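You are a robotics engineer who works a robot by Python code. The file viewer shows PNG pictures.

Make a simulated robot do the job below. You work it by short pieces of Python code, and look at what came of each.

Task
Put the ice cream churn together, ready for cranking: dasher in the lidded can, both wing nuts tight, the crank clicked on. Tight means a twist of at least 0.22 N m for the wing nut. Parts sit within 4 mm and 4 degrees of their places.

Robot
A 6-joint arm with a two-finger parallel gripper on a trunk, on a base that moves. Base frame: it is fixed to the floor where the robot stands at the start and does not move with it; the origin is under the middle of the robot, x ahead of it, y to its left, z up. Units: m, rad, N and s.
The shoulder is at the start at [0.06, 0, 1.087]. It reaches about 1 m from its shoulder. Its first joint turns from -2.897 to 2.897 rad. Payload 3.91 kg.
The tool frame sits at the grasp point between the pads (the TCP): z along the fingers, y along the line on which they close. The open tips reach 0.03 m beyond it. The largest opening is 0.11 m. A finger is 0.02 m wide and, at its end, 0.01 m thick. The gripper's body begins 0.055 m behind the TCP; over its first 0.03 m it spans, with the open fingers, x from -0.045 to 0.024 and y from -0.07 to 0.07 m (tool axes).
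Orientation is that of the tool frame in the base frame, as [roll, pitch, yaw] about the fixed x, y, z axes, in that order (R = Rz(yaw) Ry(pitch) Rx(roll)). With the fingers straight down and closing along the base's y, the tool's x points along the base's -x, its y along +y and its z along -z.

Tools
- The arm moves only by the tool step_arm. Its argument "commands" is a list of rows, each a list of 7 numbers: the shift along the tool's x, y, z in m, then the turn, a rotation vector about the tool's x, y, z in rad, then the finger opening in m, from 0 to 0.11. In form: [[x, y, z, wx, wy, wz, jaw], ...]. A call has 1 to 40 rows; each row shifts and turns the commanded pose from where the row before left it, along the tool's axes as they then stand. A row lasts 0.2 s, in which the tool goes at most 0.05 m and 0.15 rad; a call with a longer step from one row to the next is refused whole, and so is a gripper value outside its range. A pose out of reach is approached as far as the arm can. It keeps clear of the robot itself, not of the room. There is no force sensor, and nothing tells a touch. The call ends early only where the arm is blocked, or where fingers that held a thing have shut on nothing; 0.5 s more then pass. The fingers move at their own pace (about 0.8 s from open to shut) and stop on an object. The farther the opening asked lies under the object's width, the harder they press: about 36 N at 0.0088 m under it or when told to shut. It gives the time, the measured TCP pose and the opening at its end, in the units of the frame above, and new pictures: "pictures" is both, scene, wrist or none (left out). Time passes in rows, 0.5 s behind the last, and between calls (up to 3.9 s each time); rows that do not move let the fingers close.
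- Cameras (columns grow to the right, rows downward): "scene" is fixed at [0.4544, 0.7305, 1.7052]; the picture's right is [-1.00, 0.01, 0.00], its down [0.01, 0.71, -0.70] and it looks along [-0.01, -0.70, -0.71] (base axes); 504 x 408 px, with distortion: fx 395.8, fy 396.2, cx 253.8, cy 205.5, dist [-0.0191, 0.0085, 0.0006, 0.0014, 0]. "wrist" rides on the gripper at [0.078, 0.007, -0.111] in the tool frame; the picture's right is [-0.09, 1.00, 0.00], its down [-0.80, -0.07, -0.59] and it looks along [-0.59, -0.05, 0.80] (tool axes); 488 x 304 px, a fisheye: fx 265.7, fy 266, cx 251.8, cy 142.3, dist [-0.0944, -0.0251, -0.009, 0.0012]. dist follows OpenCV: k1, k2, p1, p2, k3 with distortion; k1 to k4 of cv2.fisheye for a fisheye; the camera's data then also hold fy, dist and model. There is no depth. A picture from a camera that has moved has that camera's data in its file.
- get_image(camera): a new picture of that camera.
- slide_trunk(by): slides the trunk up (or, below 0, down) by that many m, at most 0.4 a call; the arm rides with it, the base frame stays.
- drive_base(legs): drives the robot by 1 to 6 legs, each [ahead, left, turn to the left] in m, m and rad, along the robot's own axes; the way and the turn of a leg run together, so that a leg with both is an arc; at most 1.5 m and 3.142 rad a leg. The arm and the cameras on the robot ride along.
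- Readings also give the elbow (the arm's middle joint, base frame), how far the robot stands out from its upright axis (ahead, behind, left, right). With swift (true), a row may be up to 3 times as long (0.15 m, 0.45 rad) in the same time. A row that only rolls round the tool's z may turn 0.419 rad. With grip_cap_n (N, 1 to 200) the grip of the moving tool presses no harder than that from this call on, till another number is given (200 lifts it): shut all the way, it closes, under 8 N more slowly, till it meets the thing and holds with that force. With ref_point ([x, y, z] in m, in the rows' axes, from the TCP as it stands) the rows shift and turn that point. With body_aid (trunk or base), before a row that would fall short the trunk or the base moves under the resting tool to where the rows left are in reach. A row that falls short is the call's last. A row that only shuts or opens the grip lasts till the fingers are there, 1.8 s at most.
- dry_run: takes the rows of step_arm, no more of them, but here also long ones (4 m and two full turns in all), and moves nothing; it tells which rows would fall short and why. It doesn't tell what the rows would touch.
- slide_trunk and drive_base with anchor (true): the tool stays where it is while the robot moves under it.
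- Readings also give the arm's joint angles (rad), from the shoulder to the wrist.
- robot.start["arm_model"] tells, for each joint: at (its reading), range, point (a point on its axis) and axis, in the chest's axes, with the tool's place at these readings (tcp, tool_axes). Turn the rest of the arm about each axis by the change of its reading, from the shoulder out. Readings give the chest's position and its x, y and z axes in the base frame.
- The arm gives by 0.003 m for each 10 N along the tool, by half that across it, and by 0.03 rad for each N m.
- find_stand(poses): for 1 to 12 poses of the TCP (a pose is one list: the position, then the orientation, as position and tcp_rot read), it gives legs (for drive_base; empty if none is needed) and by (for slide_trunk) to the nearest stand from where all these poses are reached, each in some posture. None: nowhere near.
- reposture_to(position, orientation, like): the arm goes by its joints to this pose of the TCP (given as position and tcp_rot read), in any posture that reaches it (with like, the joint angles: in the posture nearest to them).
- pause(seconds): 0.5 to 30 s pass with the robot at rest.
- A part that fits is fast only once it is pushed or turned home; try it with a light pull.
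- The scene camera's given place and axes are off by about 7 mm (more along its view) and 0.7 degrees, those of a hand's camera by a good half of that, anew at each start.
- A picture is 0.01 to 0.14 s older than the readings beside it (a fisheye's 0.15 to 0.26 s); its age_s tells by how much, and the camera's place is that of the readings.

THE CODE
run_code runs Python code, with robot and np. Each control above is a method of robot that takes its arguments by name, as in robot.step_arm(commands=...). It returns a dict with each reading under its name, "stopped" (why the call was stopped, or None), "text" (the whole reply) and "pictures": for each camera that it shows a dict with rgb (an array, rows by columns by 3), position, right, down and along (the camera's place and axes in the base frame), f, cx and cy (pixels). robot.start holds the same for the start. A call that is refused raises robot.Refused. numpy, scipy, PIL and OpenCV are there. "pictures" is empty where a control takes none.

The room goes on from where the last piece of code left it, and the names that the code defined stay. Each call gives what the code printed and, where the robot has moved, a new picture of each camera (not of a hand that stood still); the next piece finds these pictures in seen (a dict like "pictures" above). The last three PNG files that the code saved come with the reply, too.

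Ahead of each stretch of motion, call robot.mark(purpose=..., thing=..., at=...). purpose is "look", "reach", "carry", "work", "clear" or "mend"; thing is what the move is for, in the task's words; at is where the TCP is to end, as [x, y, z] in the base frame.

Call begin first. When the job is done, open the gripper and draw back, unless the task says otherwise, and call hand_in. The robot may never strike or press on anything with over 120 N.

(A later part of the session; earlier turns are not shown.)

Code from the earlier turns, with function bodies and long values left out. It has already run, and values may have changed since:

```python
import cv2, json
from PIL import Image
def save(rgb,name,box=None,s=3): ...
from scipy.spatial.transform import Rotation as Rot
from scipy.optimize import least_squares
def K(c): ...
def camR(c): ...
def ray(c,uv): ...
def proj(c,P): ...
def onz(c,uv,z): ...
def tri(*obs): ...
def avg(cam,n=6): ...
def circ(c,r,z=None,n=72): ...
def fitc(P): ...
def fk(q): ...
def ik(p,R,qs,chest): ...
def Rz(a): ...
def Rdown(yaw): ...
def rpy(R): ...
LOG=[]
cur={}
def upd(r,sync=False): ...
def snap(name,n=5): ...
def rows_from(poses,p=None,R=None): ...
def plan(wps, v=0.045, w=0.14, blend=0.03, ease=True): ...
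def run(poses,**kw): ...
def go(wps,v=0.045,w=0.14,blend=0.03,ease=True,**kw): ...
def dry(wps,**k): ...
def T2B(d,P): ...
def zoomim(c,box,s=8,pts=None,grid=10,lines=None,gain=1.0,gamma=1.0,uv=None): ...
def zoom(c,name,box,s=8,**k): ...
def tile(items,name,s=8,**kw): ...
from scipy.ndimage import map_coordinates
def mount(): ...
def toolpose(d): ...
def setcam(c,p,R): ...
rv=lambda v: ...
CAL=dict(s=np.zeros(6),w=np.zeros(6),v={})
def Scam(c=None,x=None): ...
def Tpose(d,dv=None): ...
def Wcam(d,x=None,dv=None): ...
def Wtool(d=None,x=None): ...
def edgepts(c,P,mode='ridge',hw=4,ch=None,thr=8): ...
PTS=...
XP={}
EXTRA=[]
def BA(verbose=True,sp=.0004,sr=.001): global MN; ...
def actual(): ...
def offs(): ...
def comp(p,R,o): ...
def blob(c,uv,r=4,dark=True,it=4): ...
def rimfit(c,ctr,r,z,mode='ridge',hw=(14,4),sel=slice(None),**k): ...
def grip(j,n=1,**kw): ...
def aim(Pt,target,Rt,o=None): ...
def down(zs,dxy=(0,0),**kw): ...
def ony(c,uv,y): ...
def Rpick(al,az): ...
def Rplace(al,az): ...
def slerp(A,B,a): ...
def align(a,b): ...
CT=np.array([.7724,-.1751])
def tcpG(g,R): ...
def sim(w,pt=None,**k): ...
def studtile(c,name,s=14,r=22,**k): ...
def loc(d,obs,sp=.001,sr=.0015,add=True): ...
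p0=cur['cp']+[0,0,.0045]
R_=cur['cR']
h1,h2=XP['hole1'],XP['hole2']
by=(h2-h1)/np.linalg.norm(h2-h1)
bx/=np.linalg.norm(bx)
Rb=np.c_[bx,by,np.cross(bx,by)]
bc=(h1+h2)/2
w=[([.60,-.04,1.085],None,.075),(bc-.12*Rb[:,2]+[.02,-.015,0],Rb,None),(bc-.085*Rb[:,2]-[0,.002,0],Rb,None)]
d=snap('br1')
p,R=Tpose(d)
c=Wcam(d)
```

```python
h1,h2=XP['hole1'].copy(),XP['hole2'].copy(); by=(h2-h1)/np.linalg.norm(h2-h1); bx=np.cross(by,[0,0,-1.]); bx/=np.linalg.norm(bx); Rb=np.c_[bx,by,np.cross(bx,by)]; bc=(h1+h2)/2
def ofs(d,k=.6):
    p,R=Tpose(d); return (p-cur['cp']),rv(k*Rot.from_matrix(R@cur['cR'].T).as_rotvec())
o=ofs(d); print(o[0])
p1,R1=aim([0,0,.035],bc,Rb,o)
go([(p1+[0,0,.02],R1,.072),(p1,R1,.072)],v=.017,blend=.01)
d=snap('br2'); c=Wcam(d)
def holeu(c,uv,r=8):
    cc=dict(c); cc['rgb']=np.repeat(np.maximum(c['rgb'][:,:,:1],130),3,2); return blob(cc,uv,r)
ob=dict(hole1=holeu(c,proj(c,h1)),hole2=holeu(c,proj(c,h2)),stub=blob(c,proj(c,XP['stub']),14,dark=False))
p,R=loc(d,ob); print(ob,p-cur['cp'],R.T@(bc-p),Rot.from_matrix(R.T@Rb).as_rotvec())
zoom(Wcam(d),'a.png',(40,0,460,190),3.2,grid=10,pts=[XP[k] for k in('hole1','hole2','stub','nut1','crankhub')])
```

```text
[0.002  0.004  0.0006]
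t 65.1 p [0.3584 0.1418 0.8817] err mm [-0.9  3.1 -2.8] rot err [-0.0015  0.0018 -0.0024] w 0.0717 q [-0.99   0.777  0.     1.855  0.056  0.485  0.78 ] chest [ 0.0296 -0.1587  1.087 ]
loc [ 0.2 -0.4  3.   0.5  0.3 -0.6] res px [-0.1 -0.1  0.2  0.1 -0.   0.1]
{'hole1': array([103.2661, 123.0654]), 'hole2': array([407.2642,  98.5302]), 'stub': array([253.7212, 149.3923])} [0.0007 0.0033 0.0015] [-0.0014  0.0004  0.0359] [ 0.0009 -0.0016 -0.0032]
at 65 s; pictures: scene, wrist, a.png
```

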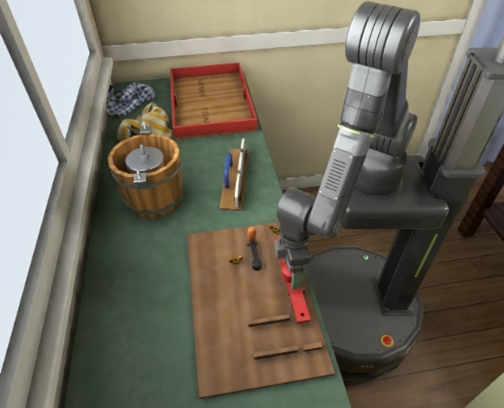

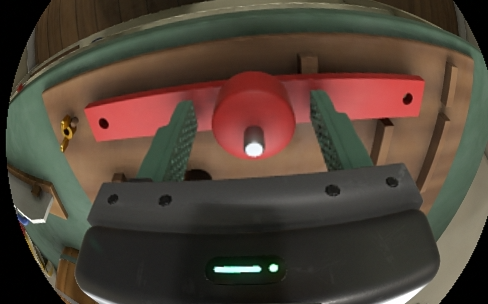

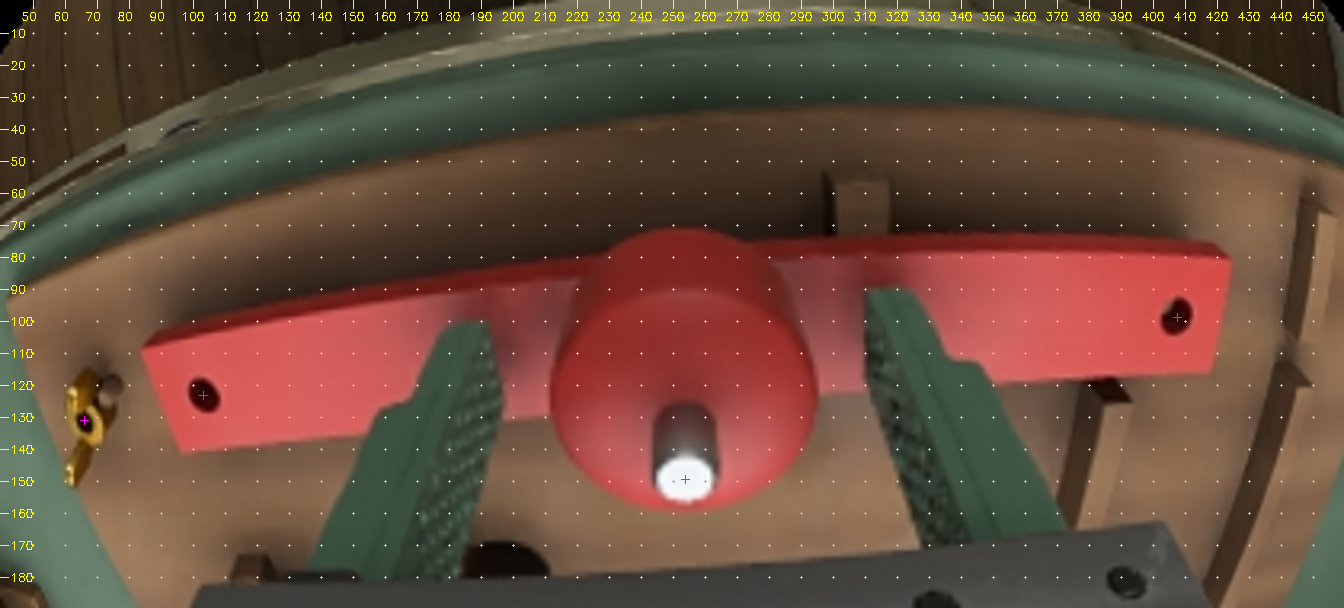

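```python
BRM={k:Rb.T@(XP[k]-bc) for k in('hole1','hole2','stub')}; print(BRM)
bt,bR=R.T@(bc-p),R.T@Rb
grip(0.035)
robot.mark(purpose='carry',thing='gear frame',at=[0.772,-0.175,1.054])
sN,sF=XP['studNbase'],XP['studFbase']; SC=(sN+sF)/2; syaw=np.arctan2(-(sN-sF)[0],(sN-sF)[1]); print(SC,syaw)
Rt=Rdown(syaw)@bR.T
p1=np.array([SC[0],SC[1],1.065])-Rt@bt-np.array([0,.0015,0])
w=[(cur['cp']+[0,0,.10],None,None),([.62,-.07,1.125],slerp(cur['cR'],Rt,.9),None),(p1+[0,0,.025],Rt,None),(p1,Rt,None)]
go(w,v=.04,blend=.04)
d=snap('br3'); c=Wcam(d); p,R=Tpose(d); print(p,p-cur['cp'],p+R@bt)
zoom(c,'a.png',(60,0,450,190),3.5,grid=10,pts=[p+R@(bt+bR@v) for v in BRM.values()]+[XP[k] for k in XP if 'stud' in k])
zoom(Scam(d['S']),'c.png',(100,95,185,195),10)
```

```text
{'hole1': array([ 0.    , -0.1162, -0.    ]), 'hole2': array([ 0.    ,  0.1162, -0.    ]), 'stub': array([-0.    ,  0.    , -0.0462])}
t 65.8 p [0.3588 0.1417 0.8821] err mm [-0.5  3.  -2.4] rot err [-0.0015  0.0018 -0.0024] w 0.0477 q [-0.99   0.775  0.     1.854  0.056  0.485  0.78 ] chest [ 0.0296 -0.1588  1.087 ]
[ 0.772  -0.1752  1.0092] 0.12168073756847088
t 70.4 p [ 0.7731 -0.1758  1.0996] err mm [ 2.4  1.5 -1.3] rot err [ 0.0028 -0.0003  0.0041] w 0.0477 q [-0.073  0.953  0.     0.675  0.003  1.513 -0.049] chest [ 0.0324 -0.1616  1.0858]
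[ 0.773  -0.1755  1.099 ] [ 0.0024  0.0018 -0.0019] [ 0.7744 -0.1748  1.0631]
at 70 s; pictures: scene, wrist, a.png, c.png
```

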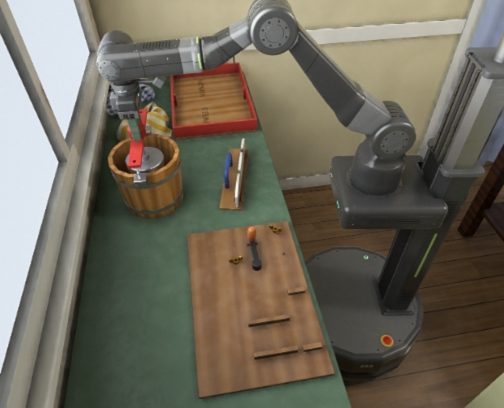

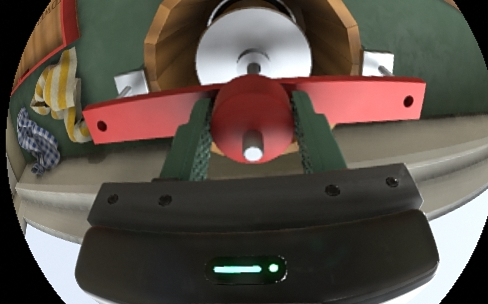

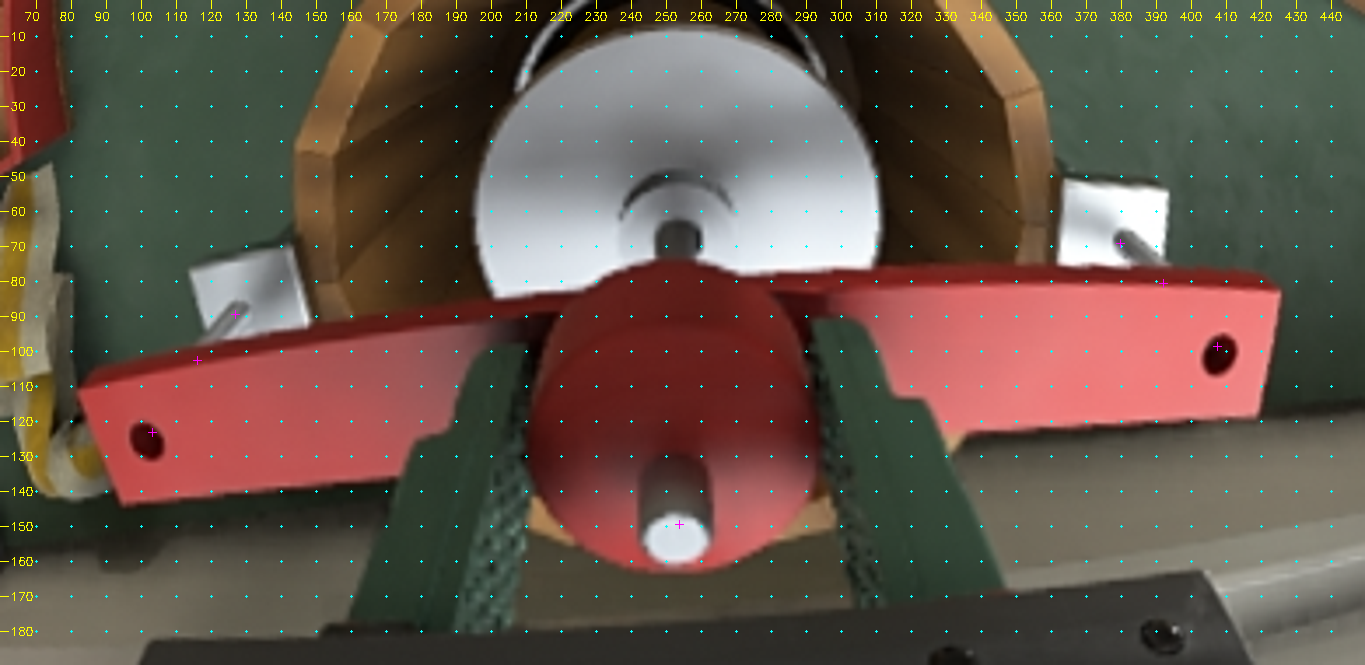

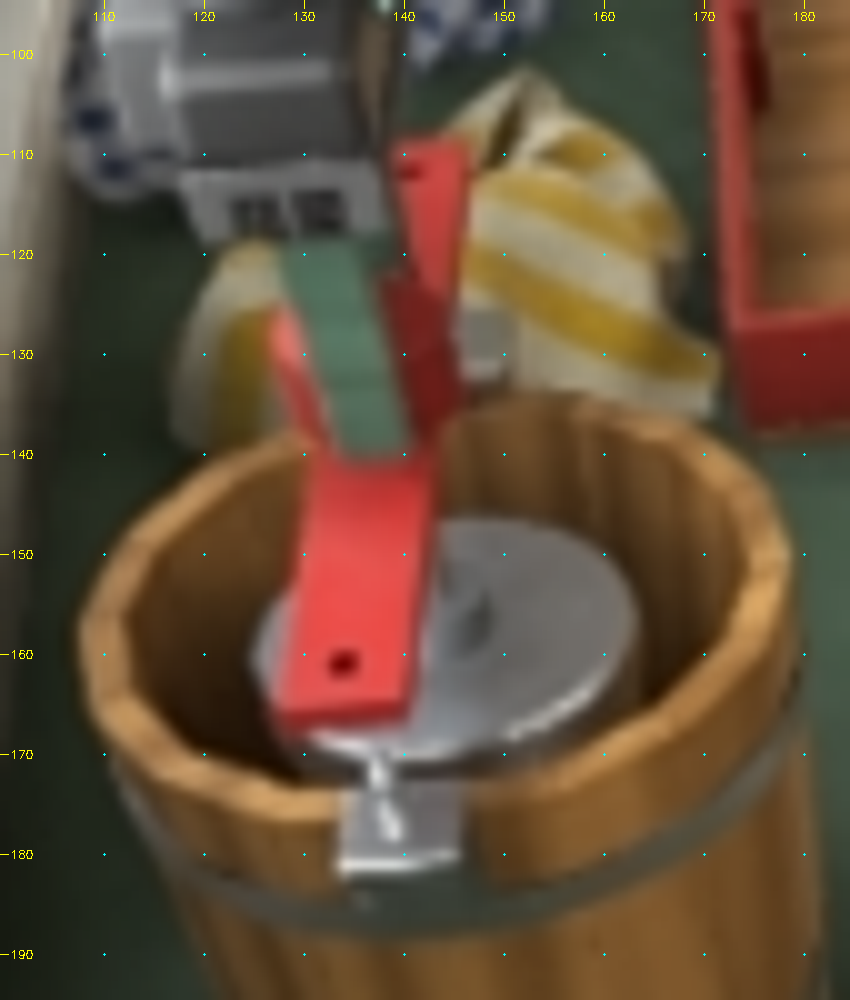

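```python
L={d['name']:d for d in LOG}
TX=np.array([np.cos(syaw),np.sin(syaw),0]); TY=np.array([-np.sin(syaw),np.cos(syaw),0])
def ortho(c,ctr,half=.022,res=.0001,X=TX,Y=TY):
    s=np.arange(-half,half,res); A,B=np.meshgrid(s,s)   # rows: +X down, cols: +Y right
    P=np.array(ctr)+B[...,None]*X+A[...,None]*Y; uv=proj(c,P.reshape(-1,3)).reshape(*A.shape,2).astype(np.float32)
    return cv2.remap(c['rgb'],uv[...,0],uv[...,1],cv2.INTER_CUBIC),s
def edge1(c,ctr,dirn,at,other,span,hw=.004):
    s=np.arange(at-hw,at+hw,.0001); t=np.linspace(*span,15)
    P=np.array(ctr)+s[:,None,None]*dirn+t[None,:,None]*other; uv=proj(c,P.reshape(-1,3))
    g=map_coordinates(c['rgb'][:,:,2].astype(float),[uv[:,1],uv[:,0]],order=3).reshape(len(s),-1).mean(1)
    gr=-np.sign(at)*np.gradient(g); w=np.clip(gr-.5*gr.max(),0,None); return (w*s).sum()/w.sum()
def brk(c):
    out=[]
    for s0,sg in((sF,-1),(sN,1)):
        out+=[edge1(c,s0,TX,-.0165,TY,(-.01,.01)),edge1(c,s0,TY,-.016,TX,(-.014,-.003)),edge1(c,s0,TY,.016,TX,(-.014,-.003))]
    return np.array(out)*1000
for v in('tub2','tub5','li3','li5','li7','br3'): print(v,brk(Wcam(L[v])).round(2))
ob=dict(hole1=holeu(c,(101.7,125.5)),hole2=holeu(c,(408,101)),stub=blob(c,(252.8,153.5),14,dark=False)); print(ob)
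def fitobj(ob,M,t,Rm,sp=.001,sr=.01):
    Wt=Wtool(); ks=list(ob)
    f=lambda x:np.r_[x[:3]/sp,x[3:]/sr,(proj(Wt,np.array([t+x[:3]+rv(x[3:])@Rm@M[k] for k in ks]))-np.array([ob[k] for k in ks])).ravel()/.15]
    s=least_squares(f,np.zeros(6),x_scale=1e-3); print('obj',(s.x*1000).round(1),(s.fun[6:]*.15).round(2),'sd',(1000*np.sqrt(np.diag(np.linalg.inv(s.jac.T@s.jac)))).round(1)); return t+s.x[:3],rv(s.x[3:])@Rm
bt3,bR3=fitobj(ob,BRM,bt,bR); print(bt3)
Image.fromarray(np.vstack([np.hstack([ortho(Wcam(L[v]),s0)[0] for s0 in(sF,sN)]) for v in('li7','br3')])).save('a.png')
```

```text
tub2 [-15.02 -12.76  19.72 -15.64 -19.68  13.25]
tub5 [-15.32 -12.78  19.79 -15.83 -19.78  13.28]
li3 [-15.38 -12.75  19.76 -15.82 -19.81  12.93]
li5 [-15.52 -12.72  19.84 -15.73 -19.86  12.88]
li7 [-15.25 -12.63  19.82 -15.54 -19.79  13.01]
br3 [-15.4  -12.2   13.77 -16.22 -18.47  14.54]
{'hole1': array([101.5377, 125.6147]), 'hole2': array([407.9193, 101.0038]), 'stub': array([252.8748, 153.8718])}
obj [-0.8 -0.6 -2.3  2.1  1.7  1. ] [ 0.03 -0.01 -0.02 -0.01  0.   -0.01] sd [0.1 0.1 0.1 1.  2.9 0.9]
[-0.0023 -0.0001  0.0336]
at 70 s; pictures: a.png
```

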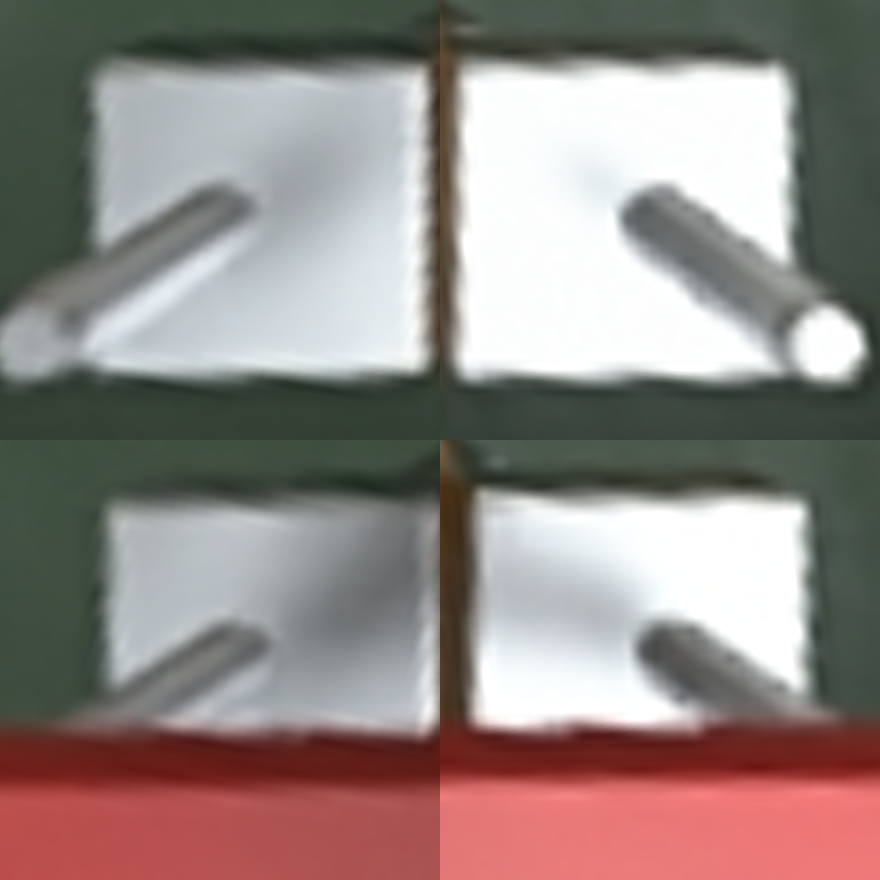

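```python
def brk(c,span=(-.014,-.005)):
    out=[]
    for s0,a,b in((sF,-.013,.020),(sN,-.020,.013)):
        out+=[edge1(c,s0,TX,-.0155,TY,(a+.003,b-.003)),edge1(c,s0,TY,a,TX,span),edge1(c,s0,TY,b,TX,span)]
    return np.array(out)
B0=np.mean([brk(Wcam(L[v])) for v in('tub5','li3','li5','li7')],0); print(B0*1000)
def locb(d,**k):
    c=Wcam(d); e=brk(c,**k)-B0; print('edges',(e*1000).round(2))
    return loc(d,dict(studFbase=proj(c,sF+e[0]*TX+e[1:3].mean()*TY),studNbase=proj(c,sN+e[3]*TX+e[4:6].mean()*TY)),add=False)
p,R=locb(d)
def rep(p,R,bt,bR):
    for k,s0 in(('hole1',sF),('hole2',sN)):
        h=p+R@(bt+bR@BRM[k])-s0; print(k,(1000*np.array([h@TX,h@TY,h[2]])).round(1))
    print('tilt',Rot.from_matrix(R@bR@Rdown(syaw).T).as_rotvec())
rep(p,R,bt3,bR3)
o=ofs(d,.7); print(o[0])
p1,R1=aim(bt3,[SC[0],SC[1],1.049],Rdown(syaw)@bR3.T,o)
go([(p1,R1,None)],v=.007)
d=snap('br4'); c=Wcam(d)
ob=dict(hole1=holeu(c,(101.7,125.5)),hole2=holeu(c,(408,101)),stub=blob(c,(252.8,153.5),14,dark=False)); bt4,bR4=fitobj(ob,BRM,bt3,bR3)
p,R=locb(d,span=(-.014,-.008)); rep(p,R,bt4,bR4); print(p-cur['cp'])
zoom(Wcam(d),'a.png',(60,0,450,190),3.5,grid=10,pts=[XP[k] for k in XP if 'stud' in k])
Image.fromarray(np.hstack([ortho(Wcam(d),s0)[0] for s0 in(sF,sN)])).save('b.png')
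```

```text
[-15.3629 -12.6585  20.6186 -15.7681 -20.1842  13.0266]
edges [-0.26  1.47  1.57 -0.64  1.76  1.48]
loc [ 0.6 -1.4 -0.  -0.2 -0.1 -0.7] res px [-0.1 -0.1 -0.1  0.1]
hole1 [ 3.8 -2.  56.3]
hole2 [ 3.5 -2.  56. ]
tilt [-0.0014  0.0012  0.0016]
[ 0.003   0.0004 -0.002 ]
t 71.6 p [ 0.7677 -0.1739  1.0838] err mm [ 0.9  1.9 -0.8] rot err [0.0011 0.001  0.0049] w 0.0477 q [-0.077  0.948  0.     0.73   0.003  1.466 -0.045] chest [ 0.0324 -0.1617  1.0858]
obj [ 0.  -0.  -0.  -0.  -0.3  0. ] [ 0. -0. -0. -0.  0.  0.] sd [0.1 0.1 0.1 1.  2.9 0.9]
edges [-2.48  1.25  1.42 -2.06  0.37  0.15]
loc [ 1.9 -0.4  0.8 -0.5 -0.4  0.6] res px [ 0.   0.2 -0.  -0. ]
hole1 [-1.9  1.4 41.9]
hole2 [-2.2  1.4 41.9]
tilt [-0.      0.0019  0.0014]
[0.0009 0.0016 0.0001]
at 72 s; pictures: scene, wrist, a.png, b.png
```

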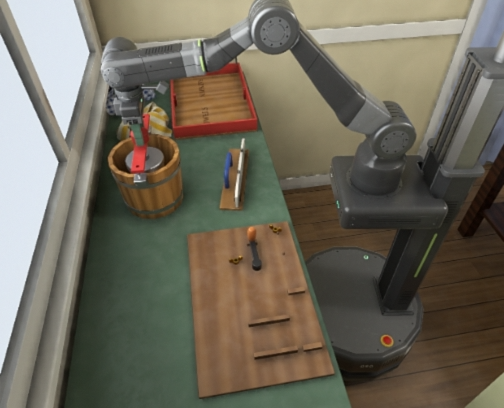

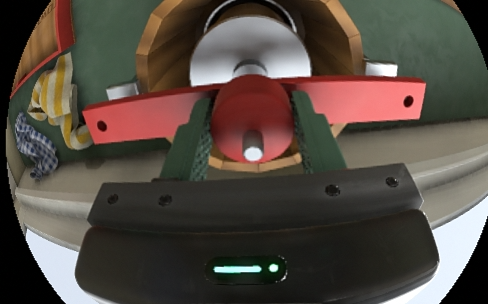

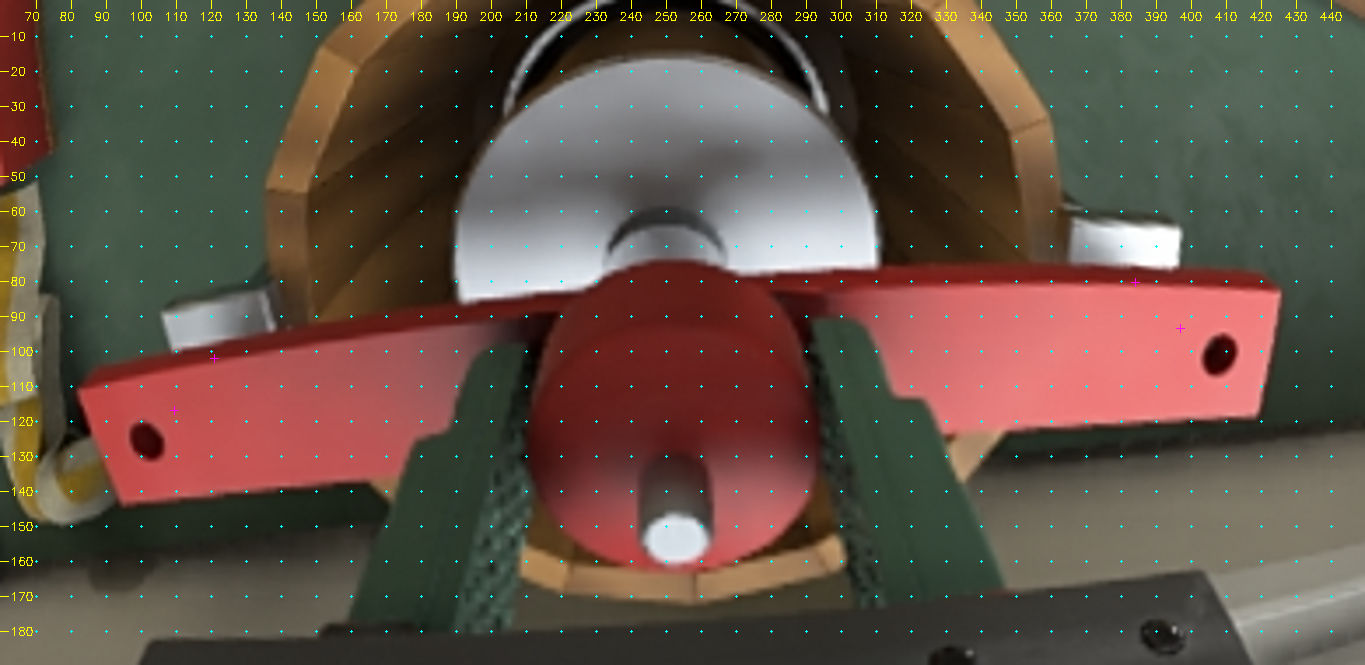

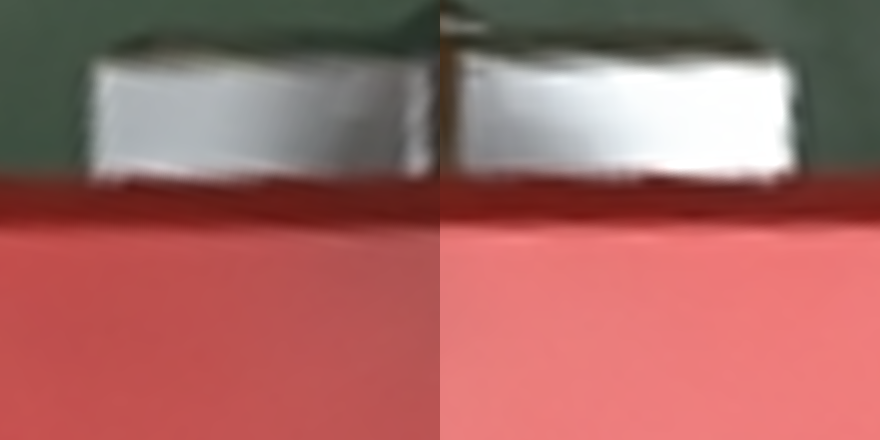

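```python
dv=.0020*TX-.0013*TY
down([.003,.006],dv[:2])
d=snap('br5'); c=Wcam(d)
def bridge(c):
    ob=dict(hole1=holeu(c,(101.7,125.5)),hole2=holeu(c,(408,101)),stub=blob(c,(252.8,153.5),14,dark=False)); return fitobj(ob,BRM,bt3,bR3)
bt4,bR4=bridge(c)
p,R=locb(d,span=(-.014,-.009)); rep(p,R,bt4,bR4); print(p-cur['cp'])
zoom(Wcam(d),'a.png',(60,0,450,190),3.5,grid=10,pts=[XP[k] for k in XP if 'stud' in k])
Image.fromarray(np.hstack([ortho(Wcam(d),s0)[0] for s0 in(sF,sN)])).save('b.png')
```

```text
t 72.3 p [ 0.7702 -0.175   1.0785] err mm [ 1.3  1.9 -0.1] rot err [0.0011 0.001  0.0049] w 0.0477 q [-0.077  0.956  0.     0.728  0.003  1.459 -0.045] chest [ 0.0324 -0.1617  1.0858]
obj [ 0.   0.  -0.   0.   0.1  0. ] [ 0.  0. -0.  0. -0. -0.] sd [0.1 0.1 0.1 1.  2.9 0.9]
edges [-1.27  0.91  0.58 -0.39 -0.29 -0.59]
loc [ 0.4  0.1  0.8 -0.7 -0.2  1.5] res px [-0.   0.3  0.1 -0.2]
hole1 [ 0.4  1.4 36.5]
hole2 [-0.3  1.4 36.6]
tilt [-0.0001  0.0019  0.003 ]
[0.0008 0.0029 0.0007]
at 72 s; pictures: scene, wrist, a.png, b.png
```

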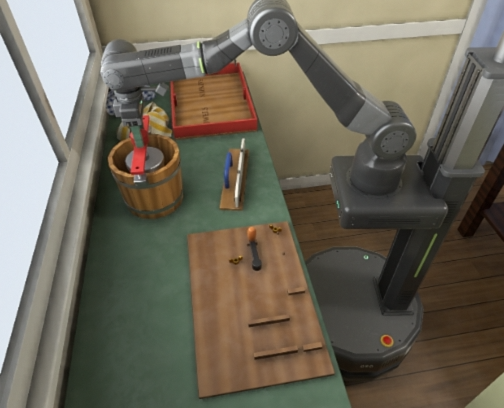

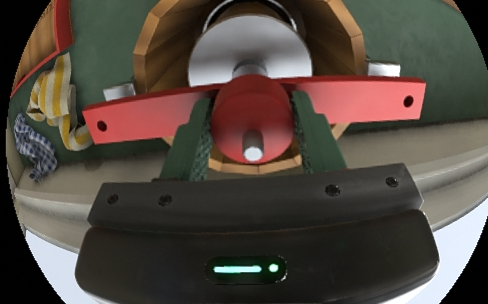

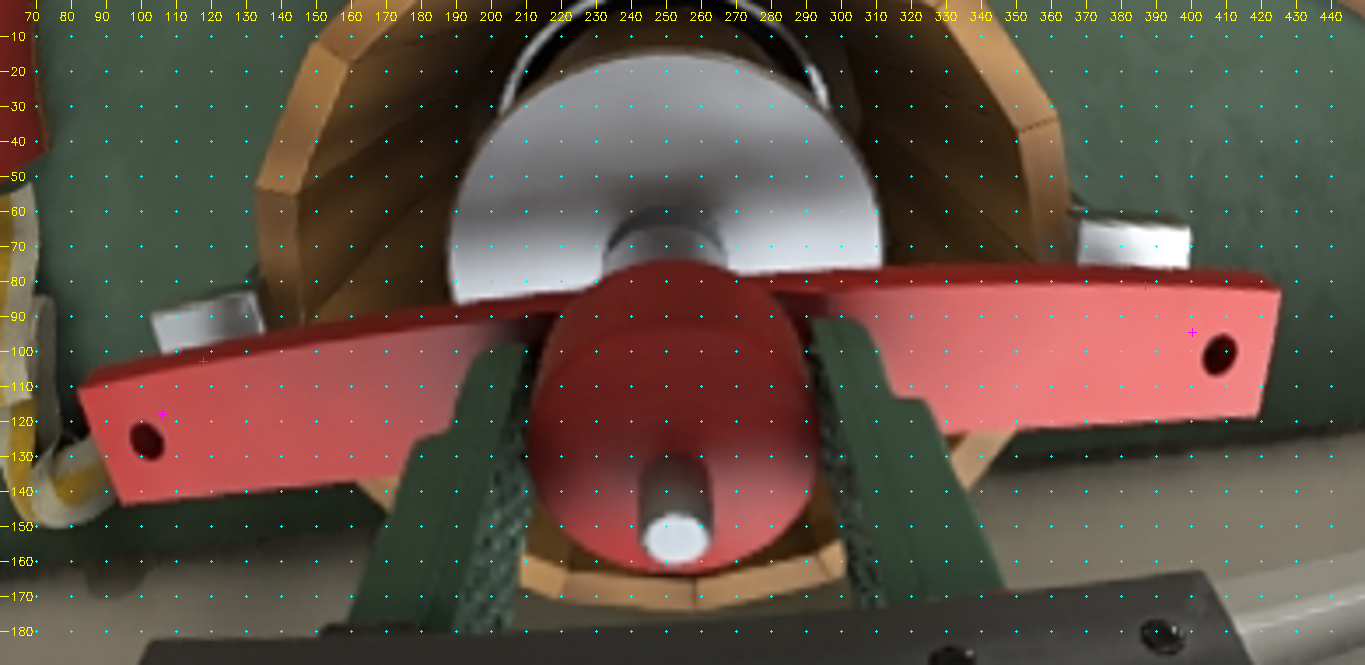

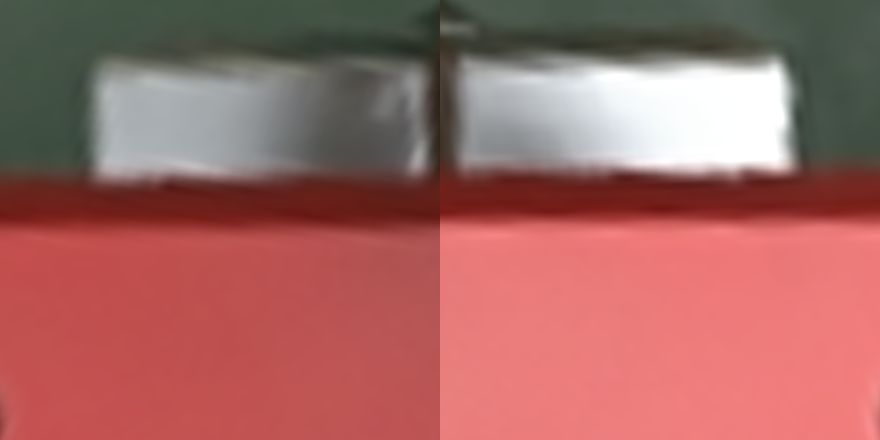

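```python
dv=-.0008*TY
down([.003,.006,.009,.012],dv[:2])
d=snap('br6'); c=Wcam(d)
p,R=locb(d,span=(-.014,-.011)); rep(p,R,bt3,bR3); print(p-cur['cp'])
zoom(Wcam(d),'a.png',(60,0,450,190),3.5,grid=10,pts=[XP[k] for k in XP if 'stud' in k])
zoom(Scam(d['S']),'c.png',(100,105,185,195),10)
```

```text
t 73.4 p [ 0.7688 -0.1756  1.0659] err mm [-0.2  2.1 -0.7] rot err [0.0008 0.003  0.0049] w 0.0477 q [-0.075  0.965  0.     0.745  0.003  1.431 -0.047] chest [ 0.0325 -0.1617  1.0858]
edges [-0.65  0.03  0.29  1.28  3.79 -1.99]
loc [-0.  -0.2 -0.5 -1.6 -0.2  3.3] res px [ 0.1  0.5 -0.  -0.5]
hole1 [ 0.5 -0.6 23.1]
hole2 [-0.3 -0.6 22.9]
tilt [-0.001   0.0007  0.0037]
[ 0.0009  0.0017 -0.0008]
at 73 s; pictures: scene, wrist, a.png, c.png
```

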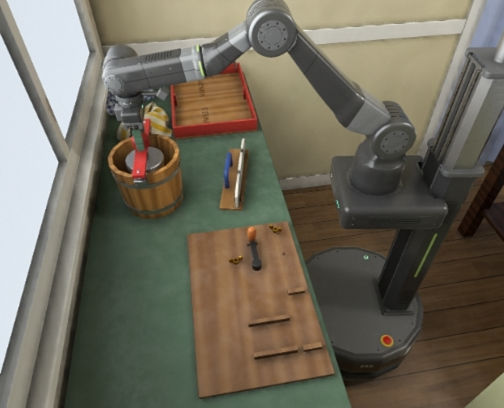

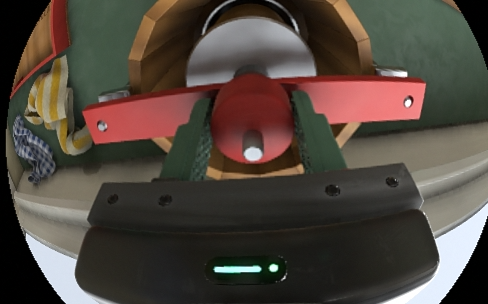

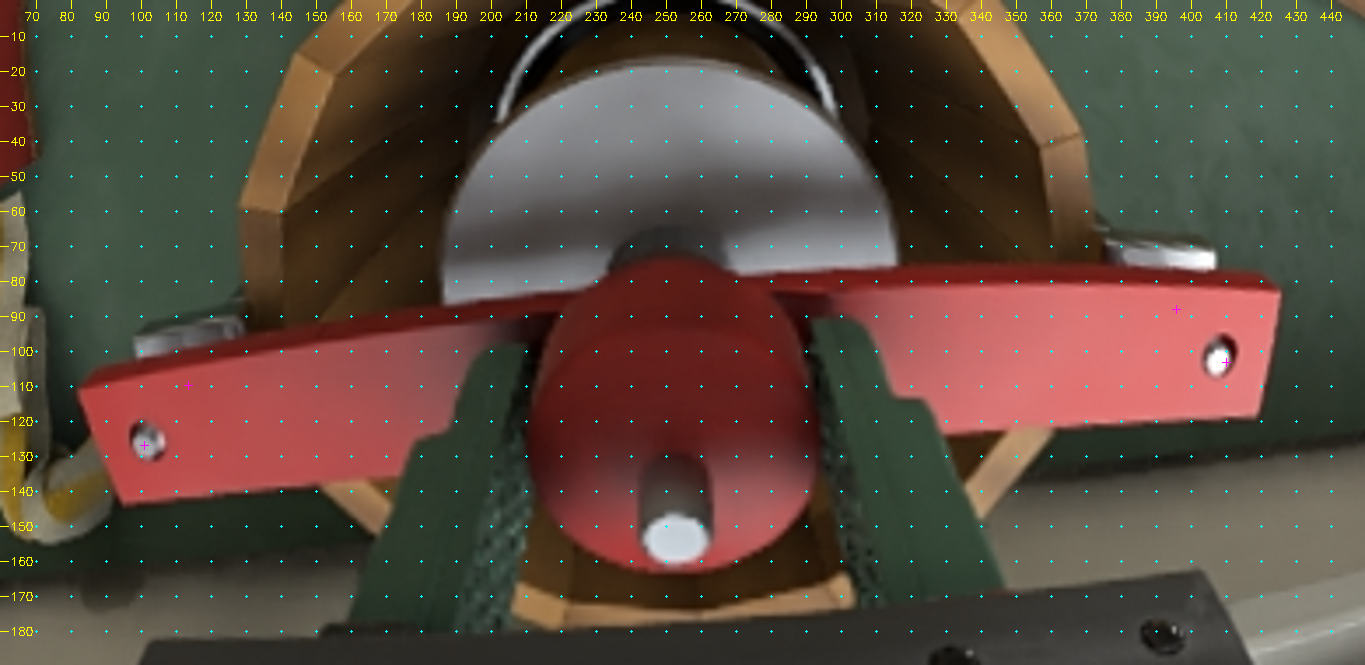

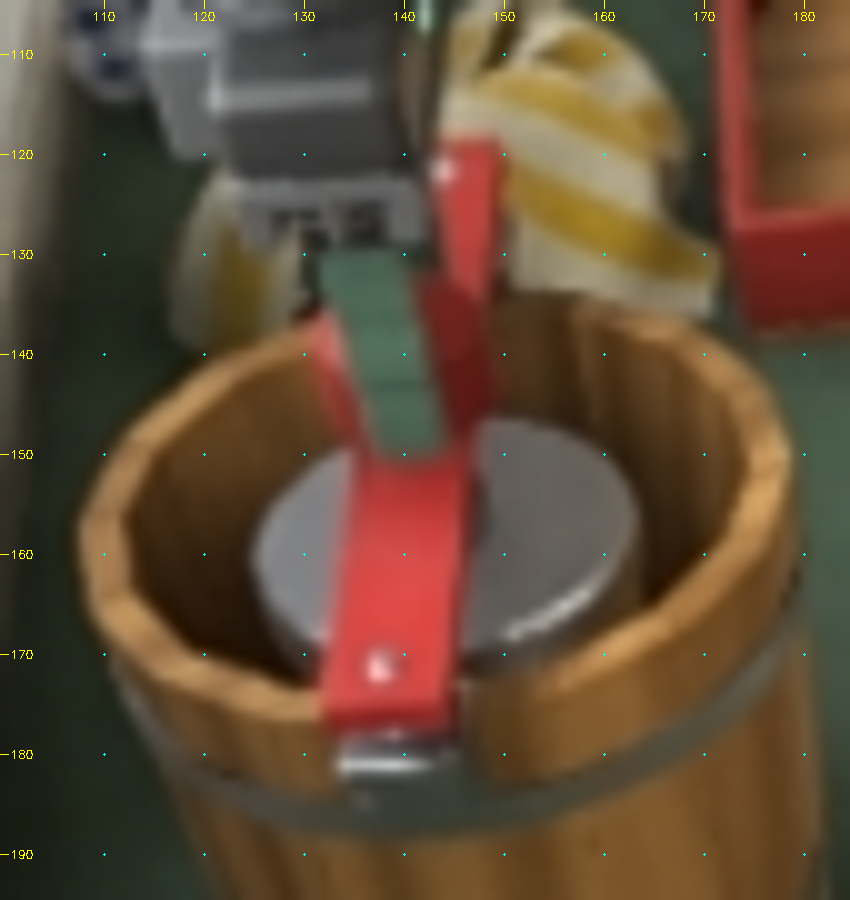

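```python
down([.005,.01,.015,.019])
d=snap('br7'); c=Wcam(d); p,R=Tpose(d); rep(p,R,bt3,bR3); print(p-cur['cp'])
zoom(Wcam(d),'a.png',(60,0,450,190),3.5,grid=10,pts=[XP[k] for k in XP if 'stud' in k])
zoom(Scam(d['S']),'c.png',(100,105,185,195),10)
```

```text
t 74.5 p [ 0.7689 -0.1745  1.0521] err mm [-0.1  3.2  4.5] rot err [ 0.0013 -0.001   0.0029] w 0.0477 q [-0.075  0.977  0.     0.764  0.003  1.4   -0.047] chest [ 0.0307 -0.1619  1.0869]
hole1 [-1.6  1.1 10.4]
hole2 [-1.9  1.1 10.1]
tilt [-0.0013  0.0009  0.0009]
[-0.0011  0.0032  0.0054]
at 75 s; pictures: scene, wrist, a.png, c.png
```

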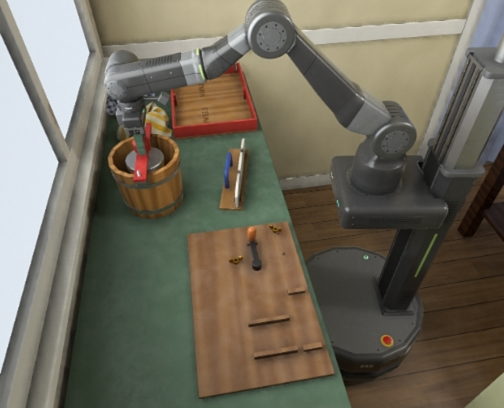

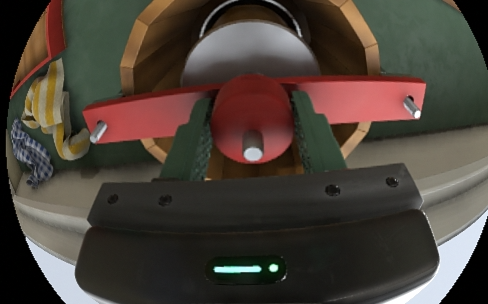

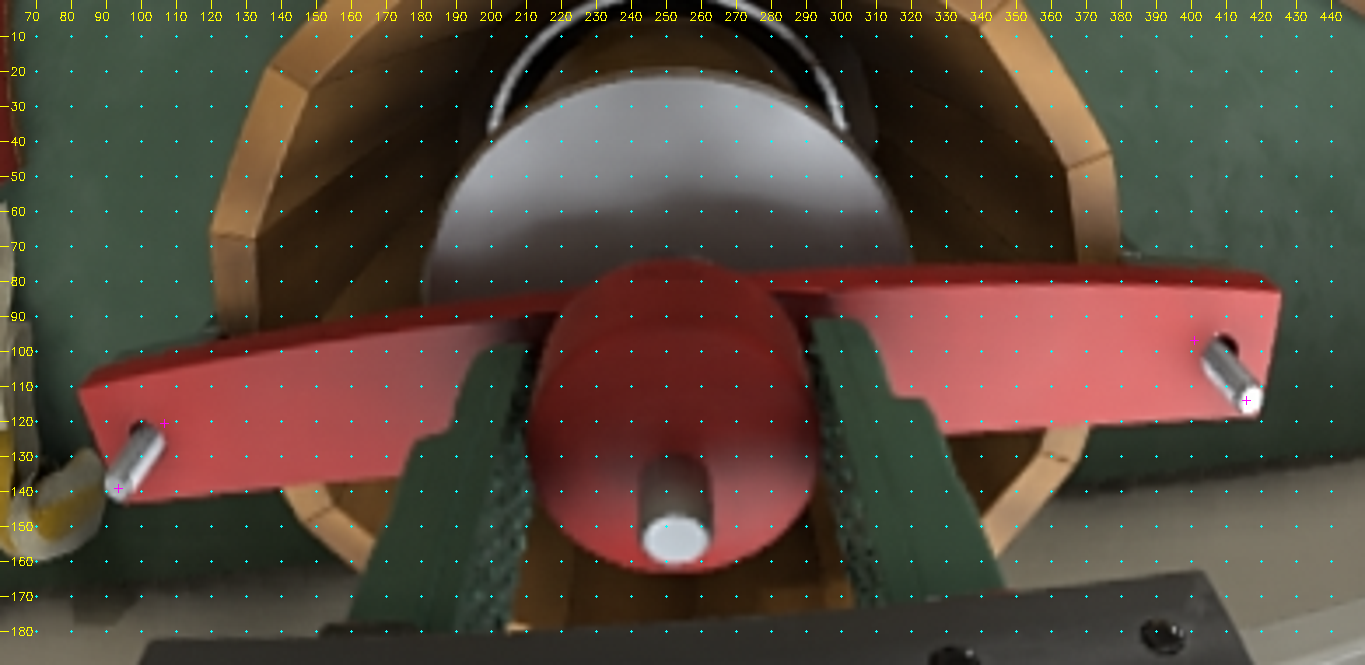

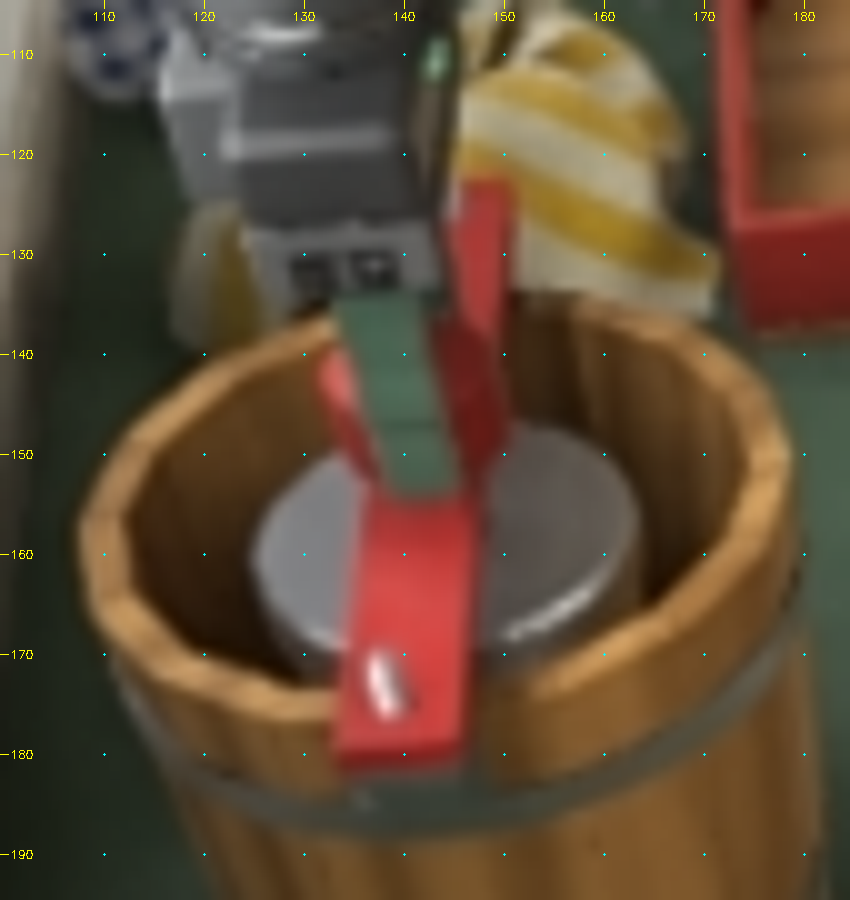

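```python
p,R=loc(d,dict(studFtop=(93.3,139.0),studNtop=(417.0,113.8)),sp=.002,add=False); rep(p,R,bt3,bR3)
L={d['name']:d for d in LOG}
tile([(Wcam(L['li2']),(85,0,130,45)),(Wcam(L['can6']),(32,40,67,80)),(Wcam(L['br2']),(50,108,90,158))],'a.png',s=11,grid=5,gamma=.7)
tile([(Scam(d['S']),(222,248,250,272)),(Scam(d['S']),(262,216,290,240))],'b.png',s=22,grid=5,gamma=.7)
print(tri((Wcam(L['can1']),(82.6,39.0)),(Scam(),(240.0,256.8))),tri((Wcam(L['can1']),(87.0,54.3)),(Scam(),(230.2,259.3)),(Wcam(L['li1']),(128.7,21))))
print(tri((Wcam(L['br1']),(84.8,91.3)),(Scam(),(279.5,228.3))),tri((Wcam(L['br1']),(80.9,115.5)),(Scam(),(270.5,225.2))))
print('peg',onz(Wcam(L['br1']),(96.0,91.5),.828),onz(Wcam(L['br1']),(93.3,94.7),.835))
```

```text
loc [ 0.6 -0.5 -0.8 -0.  -0.  -0. ] res px [ 0. -0. -0.  0.]
hole1 [-1.1  0.5  9.6]
hole2 [-1.3  0.5  9.3]
tilt [-0.0013  0.0009  0.0009]
(array([0.4922, 0.0888, 0.8557]), [array([ 0., -0.]), array([ 0., -0.])]) (array([0.519 , 0.0941, 0.8529]), [array([-0.1, -0.5]), array([-0.3, -0.2]), array([0.6, 0.1])])
(array([ 0.38  , -0.0231,  0.8414]), [array([-0.1,  0.1]), array([0., 0.])]) (array([ 0.4059, -0.0326,  0.8457]), [array([ 0.5, -0.3]), array([-0. , -0.2])])
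peg [ 0.3874 -0.0163  0.828 ] [ 0.3877 -0.0162  0.835 ]
at 75 s; pictures: a.png, b.png
```

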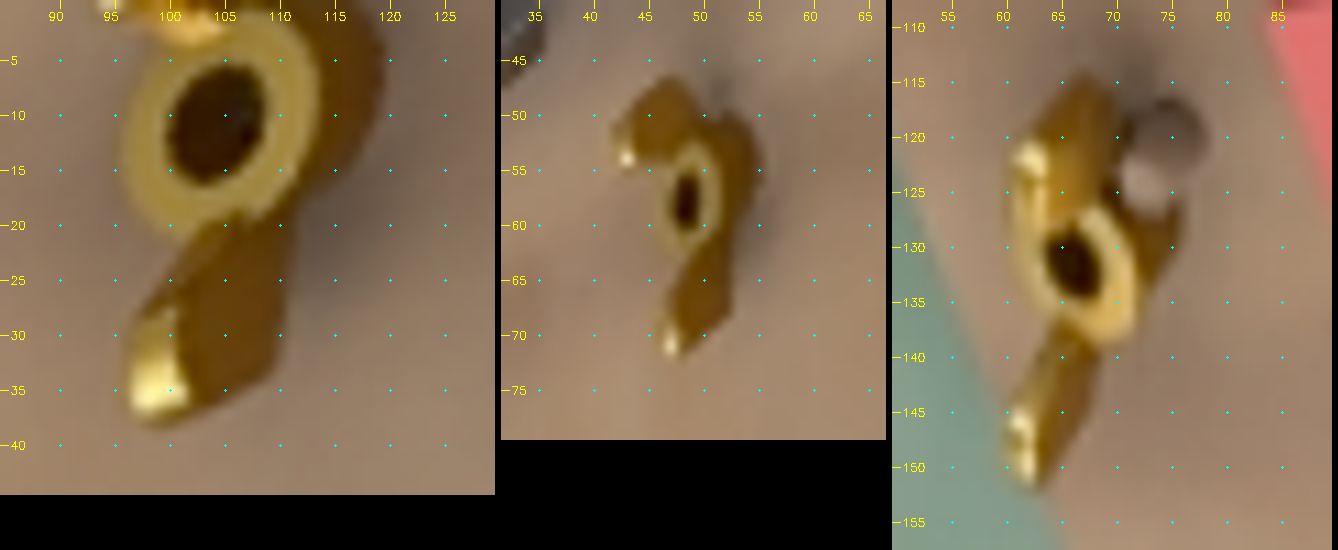

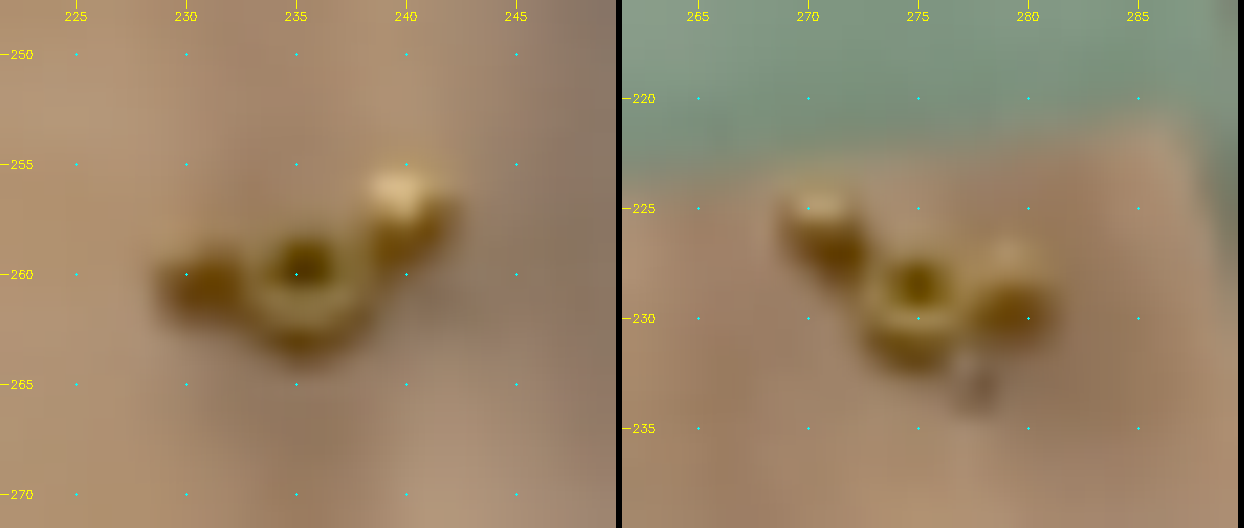

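```python
robot.mark(purpose='clear',thing='gear frame',at=[0.77,-0.175,1.11])
p0=cur['cp']+[0,0,.005]; R_=cur['cR']
run([(p0,R_,cur['jaw']),(p0,R_,.066)]+[(p0+[0,0,z],R_,.066) for z in(.015,.04,.058)])
d=snap('br8'); studtile(Wcam(d),'b.png')
robot.mark(purpose='reach',thing='wing nut',at=[0.5055,0.0866,0.864])
Rn=Rdown(.19+np.pi/2)
w=[([.69,-.11,1.10],slerp(cur['cR'],Rn,.25),.066),([.52,.07,.96],slerp(cur['cR'],Rn,.93),.052),([.5055,.084,.905],Rn,.052)]
go(w,blend=.05)
d=snap('n1'); c=Wcam(d); p,R=Tpose(d); print(p,p-cur['cp'])
zoom(c,'a.png',(205,50,300,120),13,grid=5,pts=[XP['nut2']],gamma=.8)
```

```text
t 76.2 p [ 0.7689 -0.1745  1.1128] err mm [-0.1  3.2  2.2] rot err [-0.0007 -0.0012  0.0029] w 0.0657 q [-0.079  0.934  0.     0.675  0.002  1.531 -0.045] chest [ 0.0312 -0.162   1.0867]
t 80.1 p [0.5064 0.0865 0.9068] err mm [0.9 2.5 1.8] rot err [-0.006   0.0045 -0.0002] w 0.0516 q [-0.672  0.822  0.     1.602 -0.002  0.724 -1.086] chest [ 0.0306 -0.1596  1.0869]
[0.506  0.0867 0.906 ] [0.0005 0.0027 0.001 ]
at 80 s; pictures: scene, wrist, b.png, a.png
```

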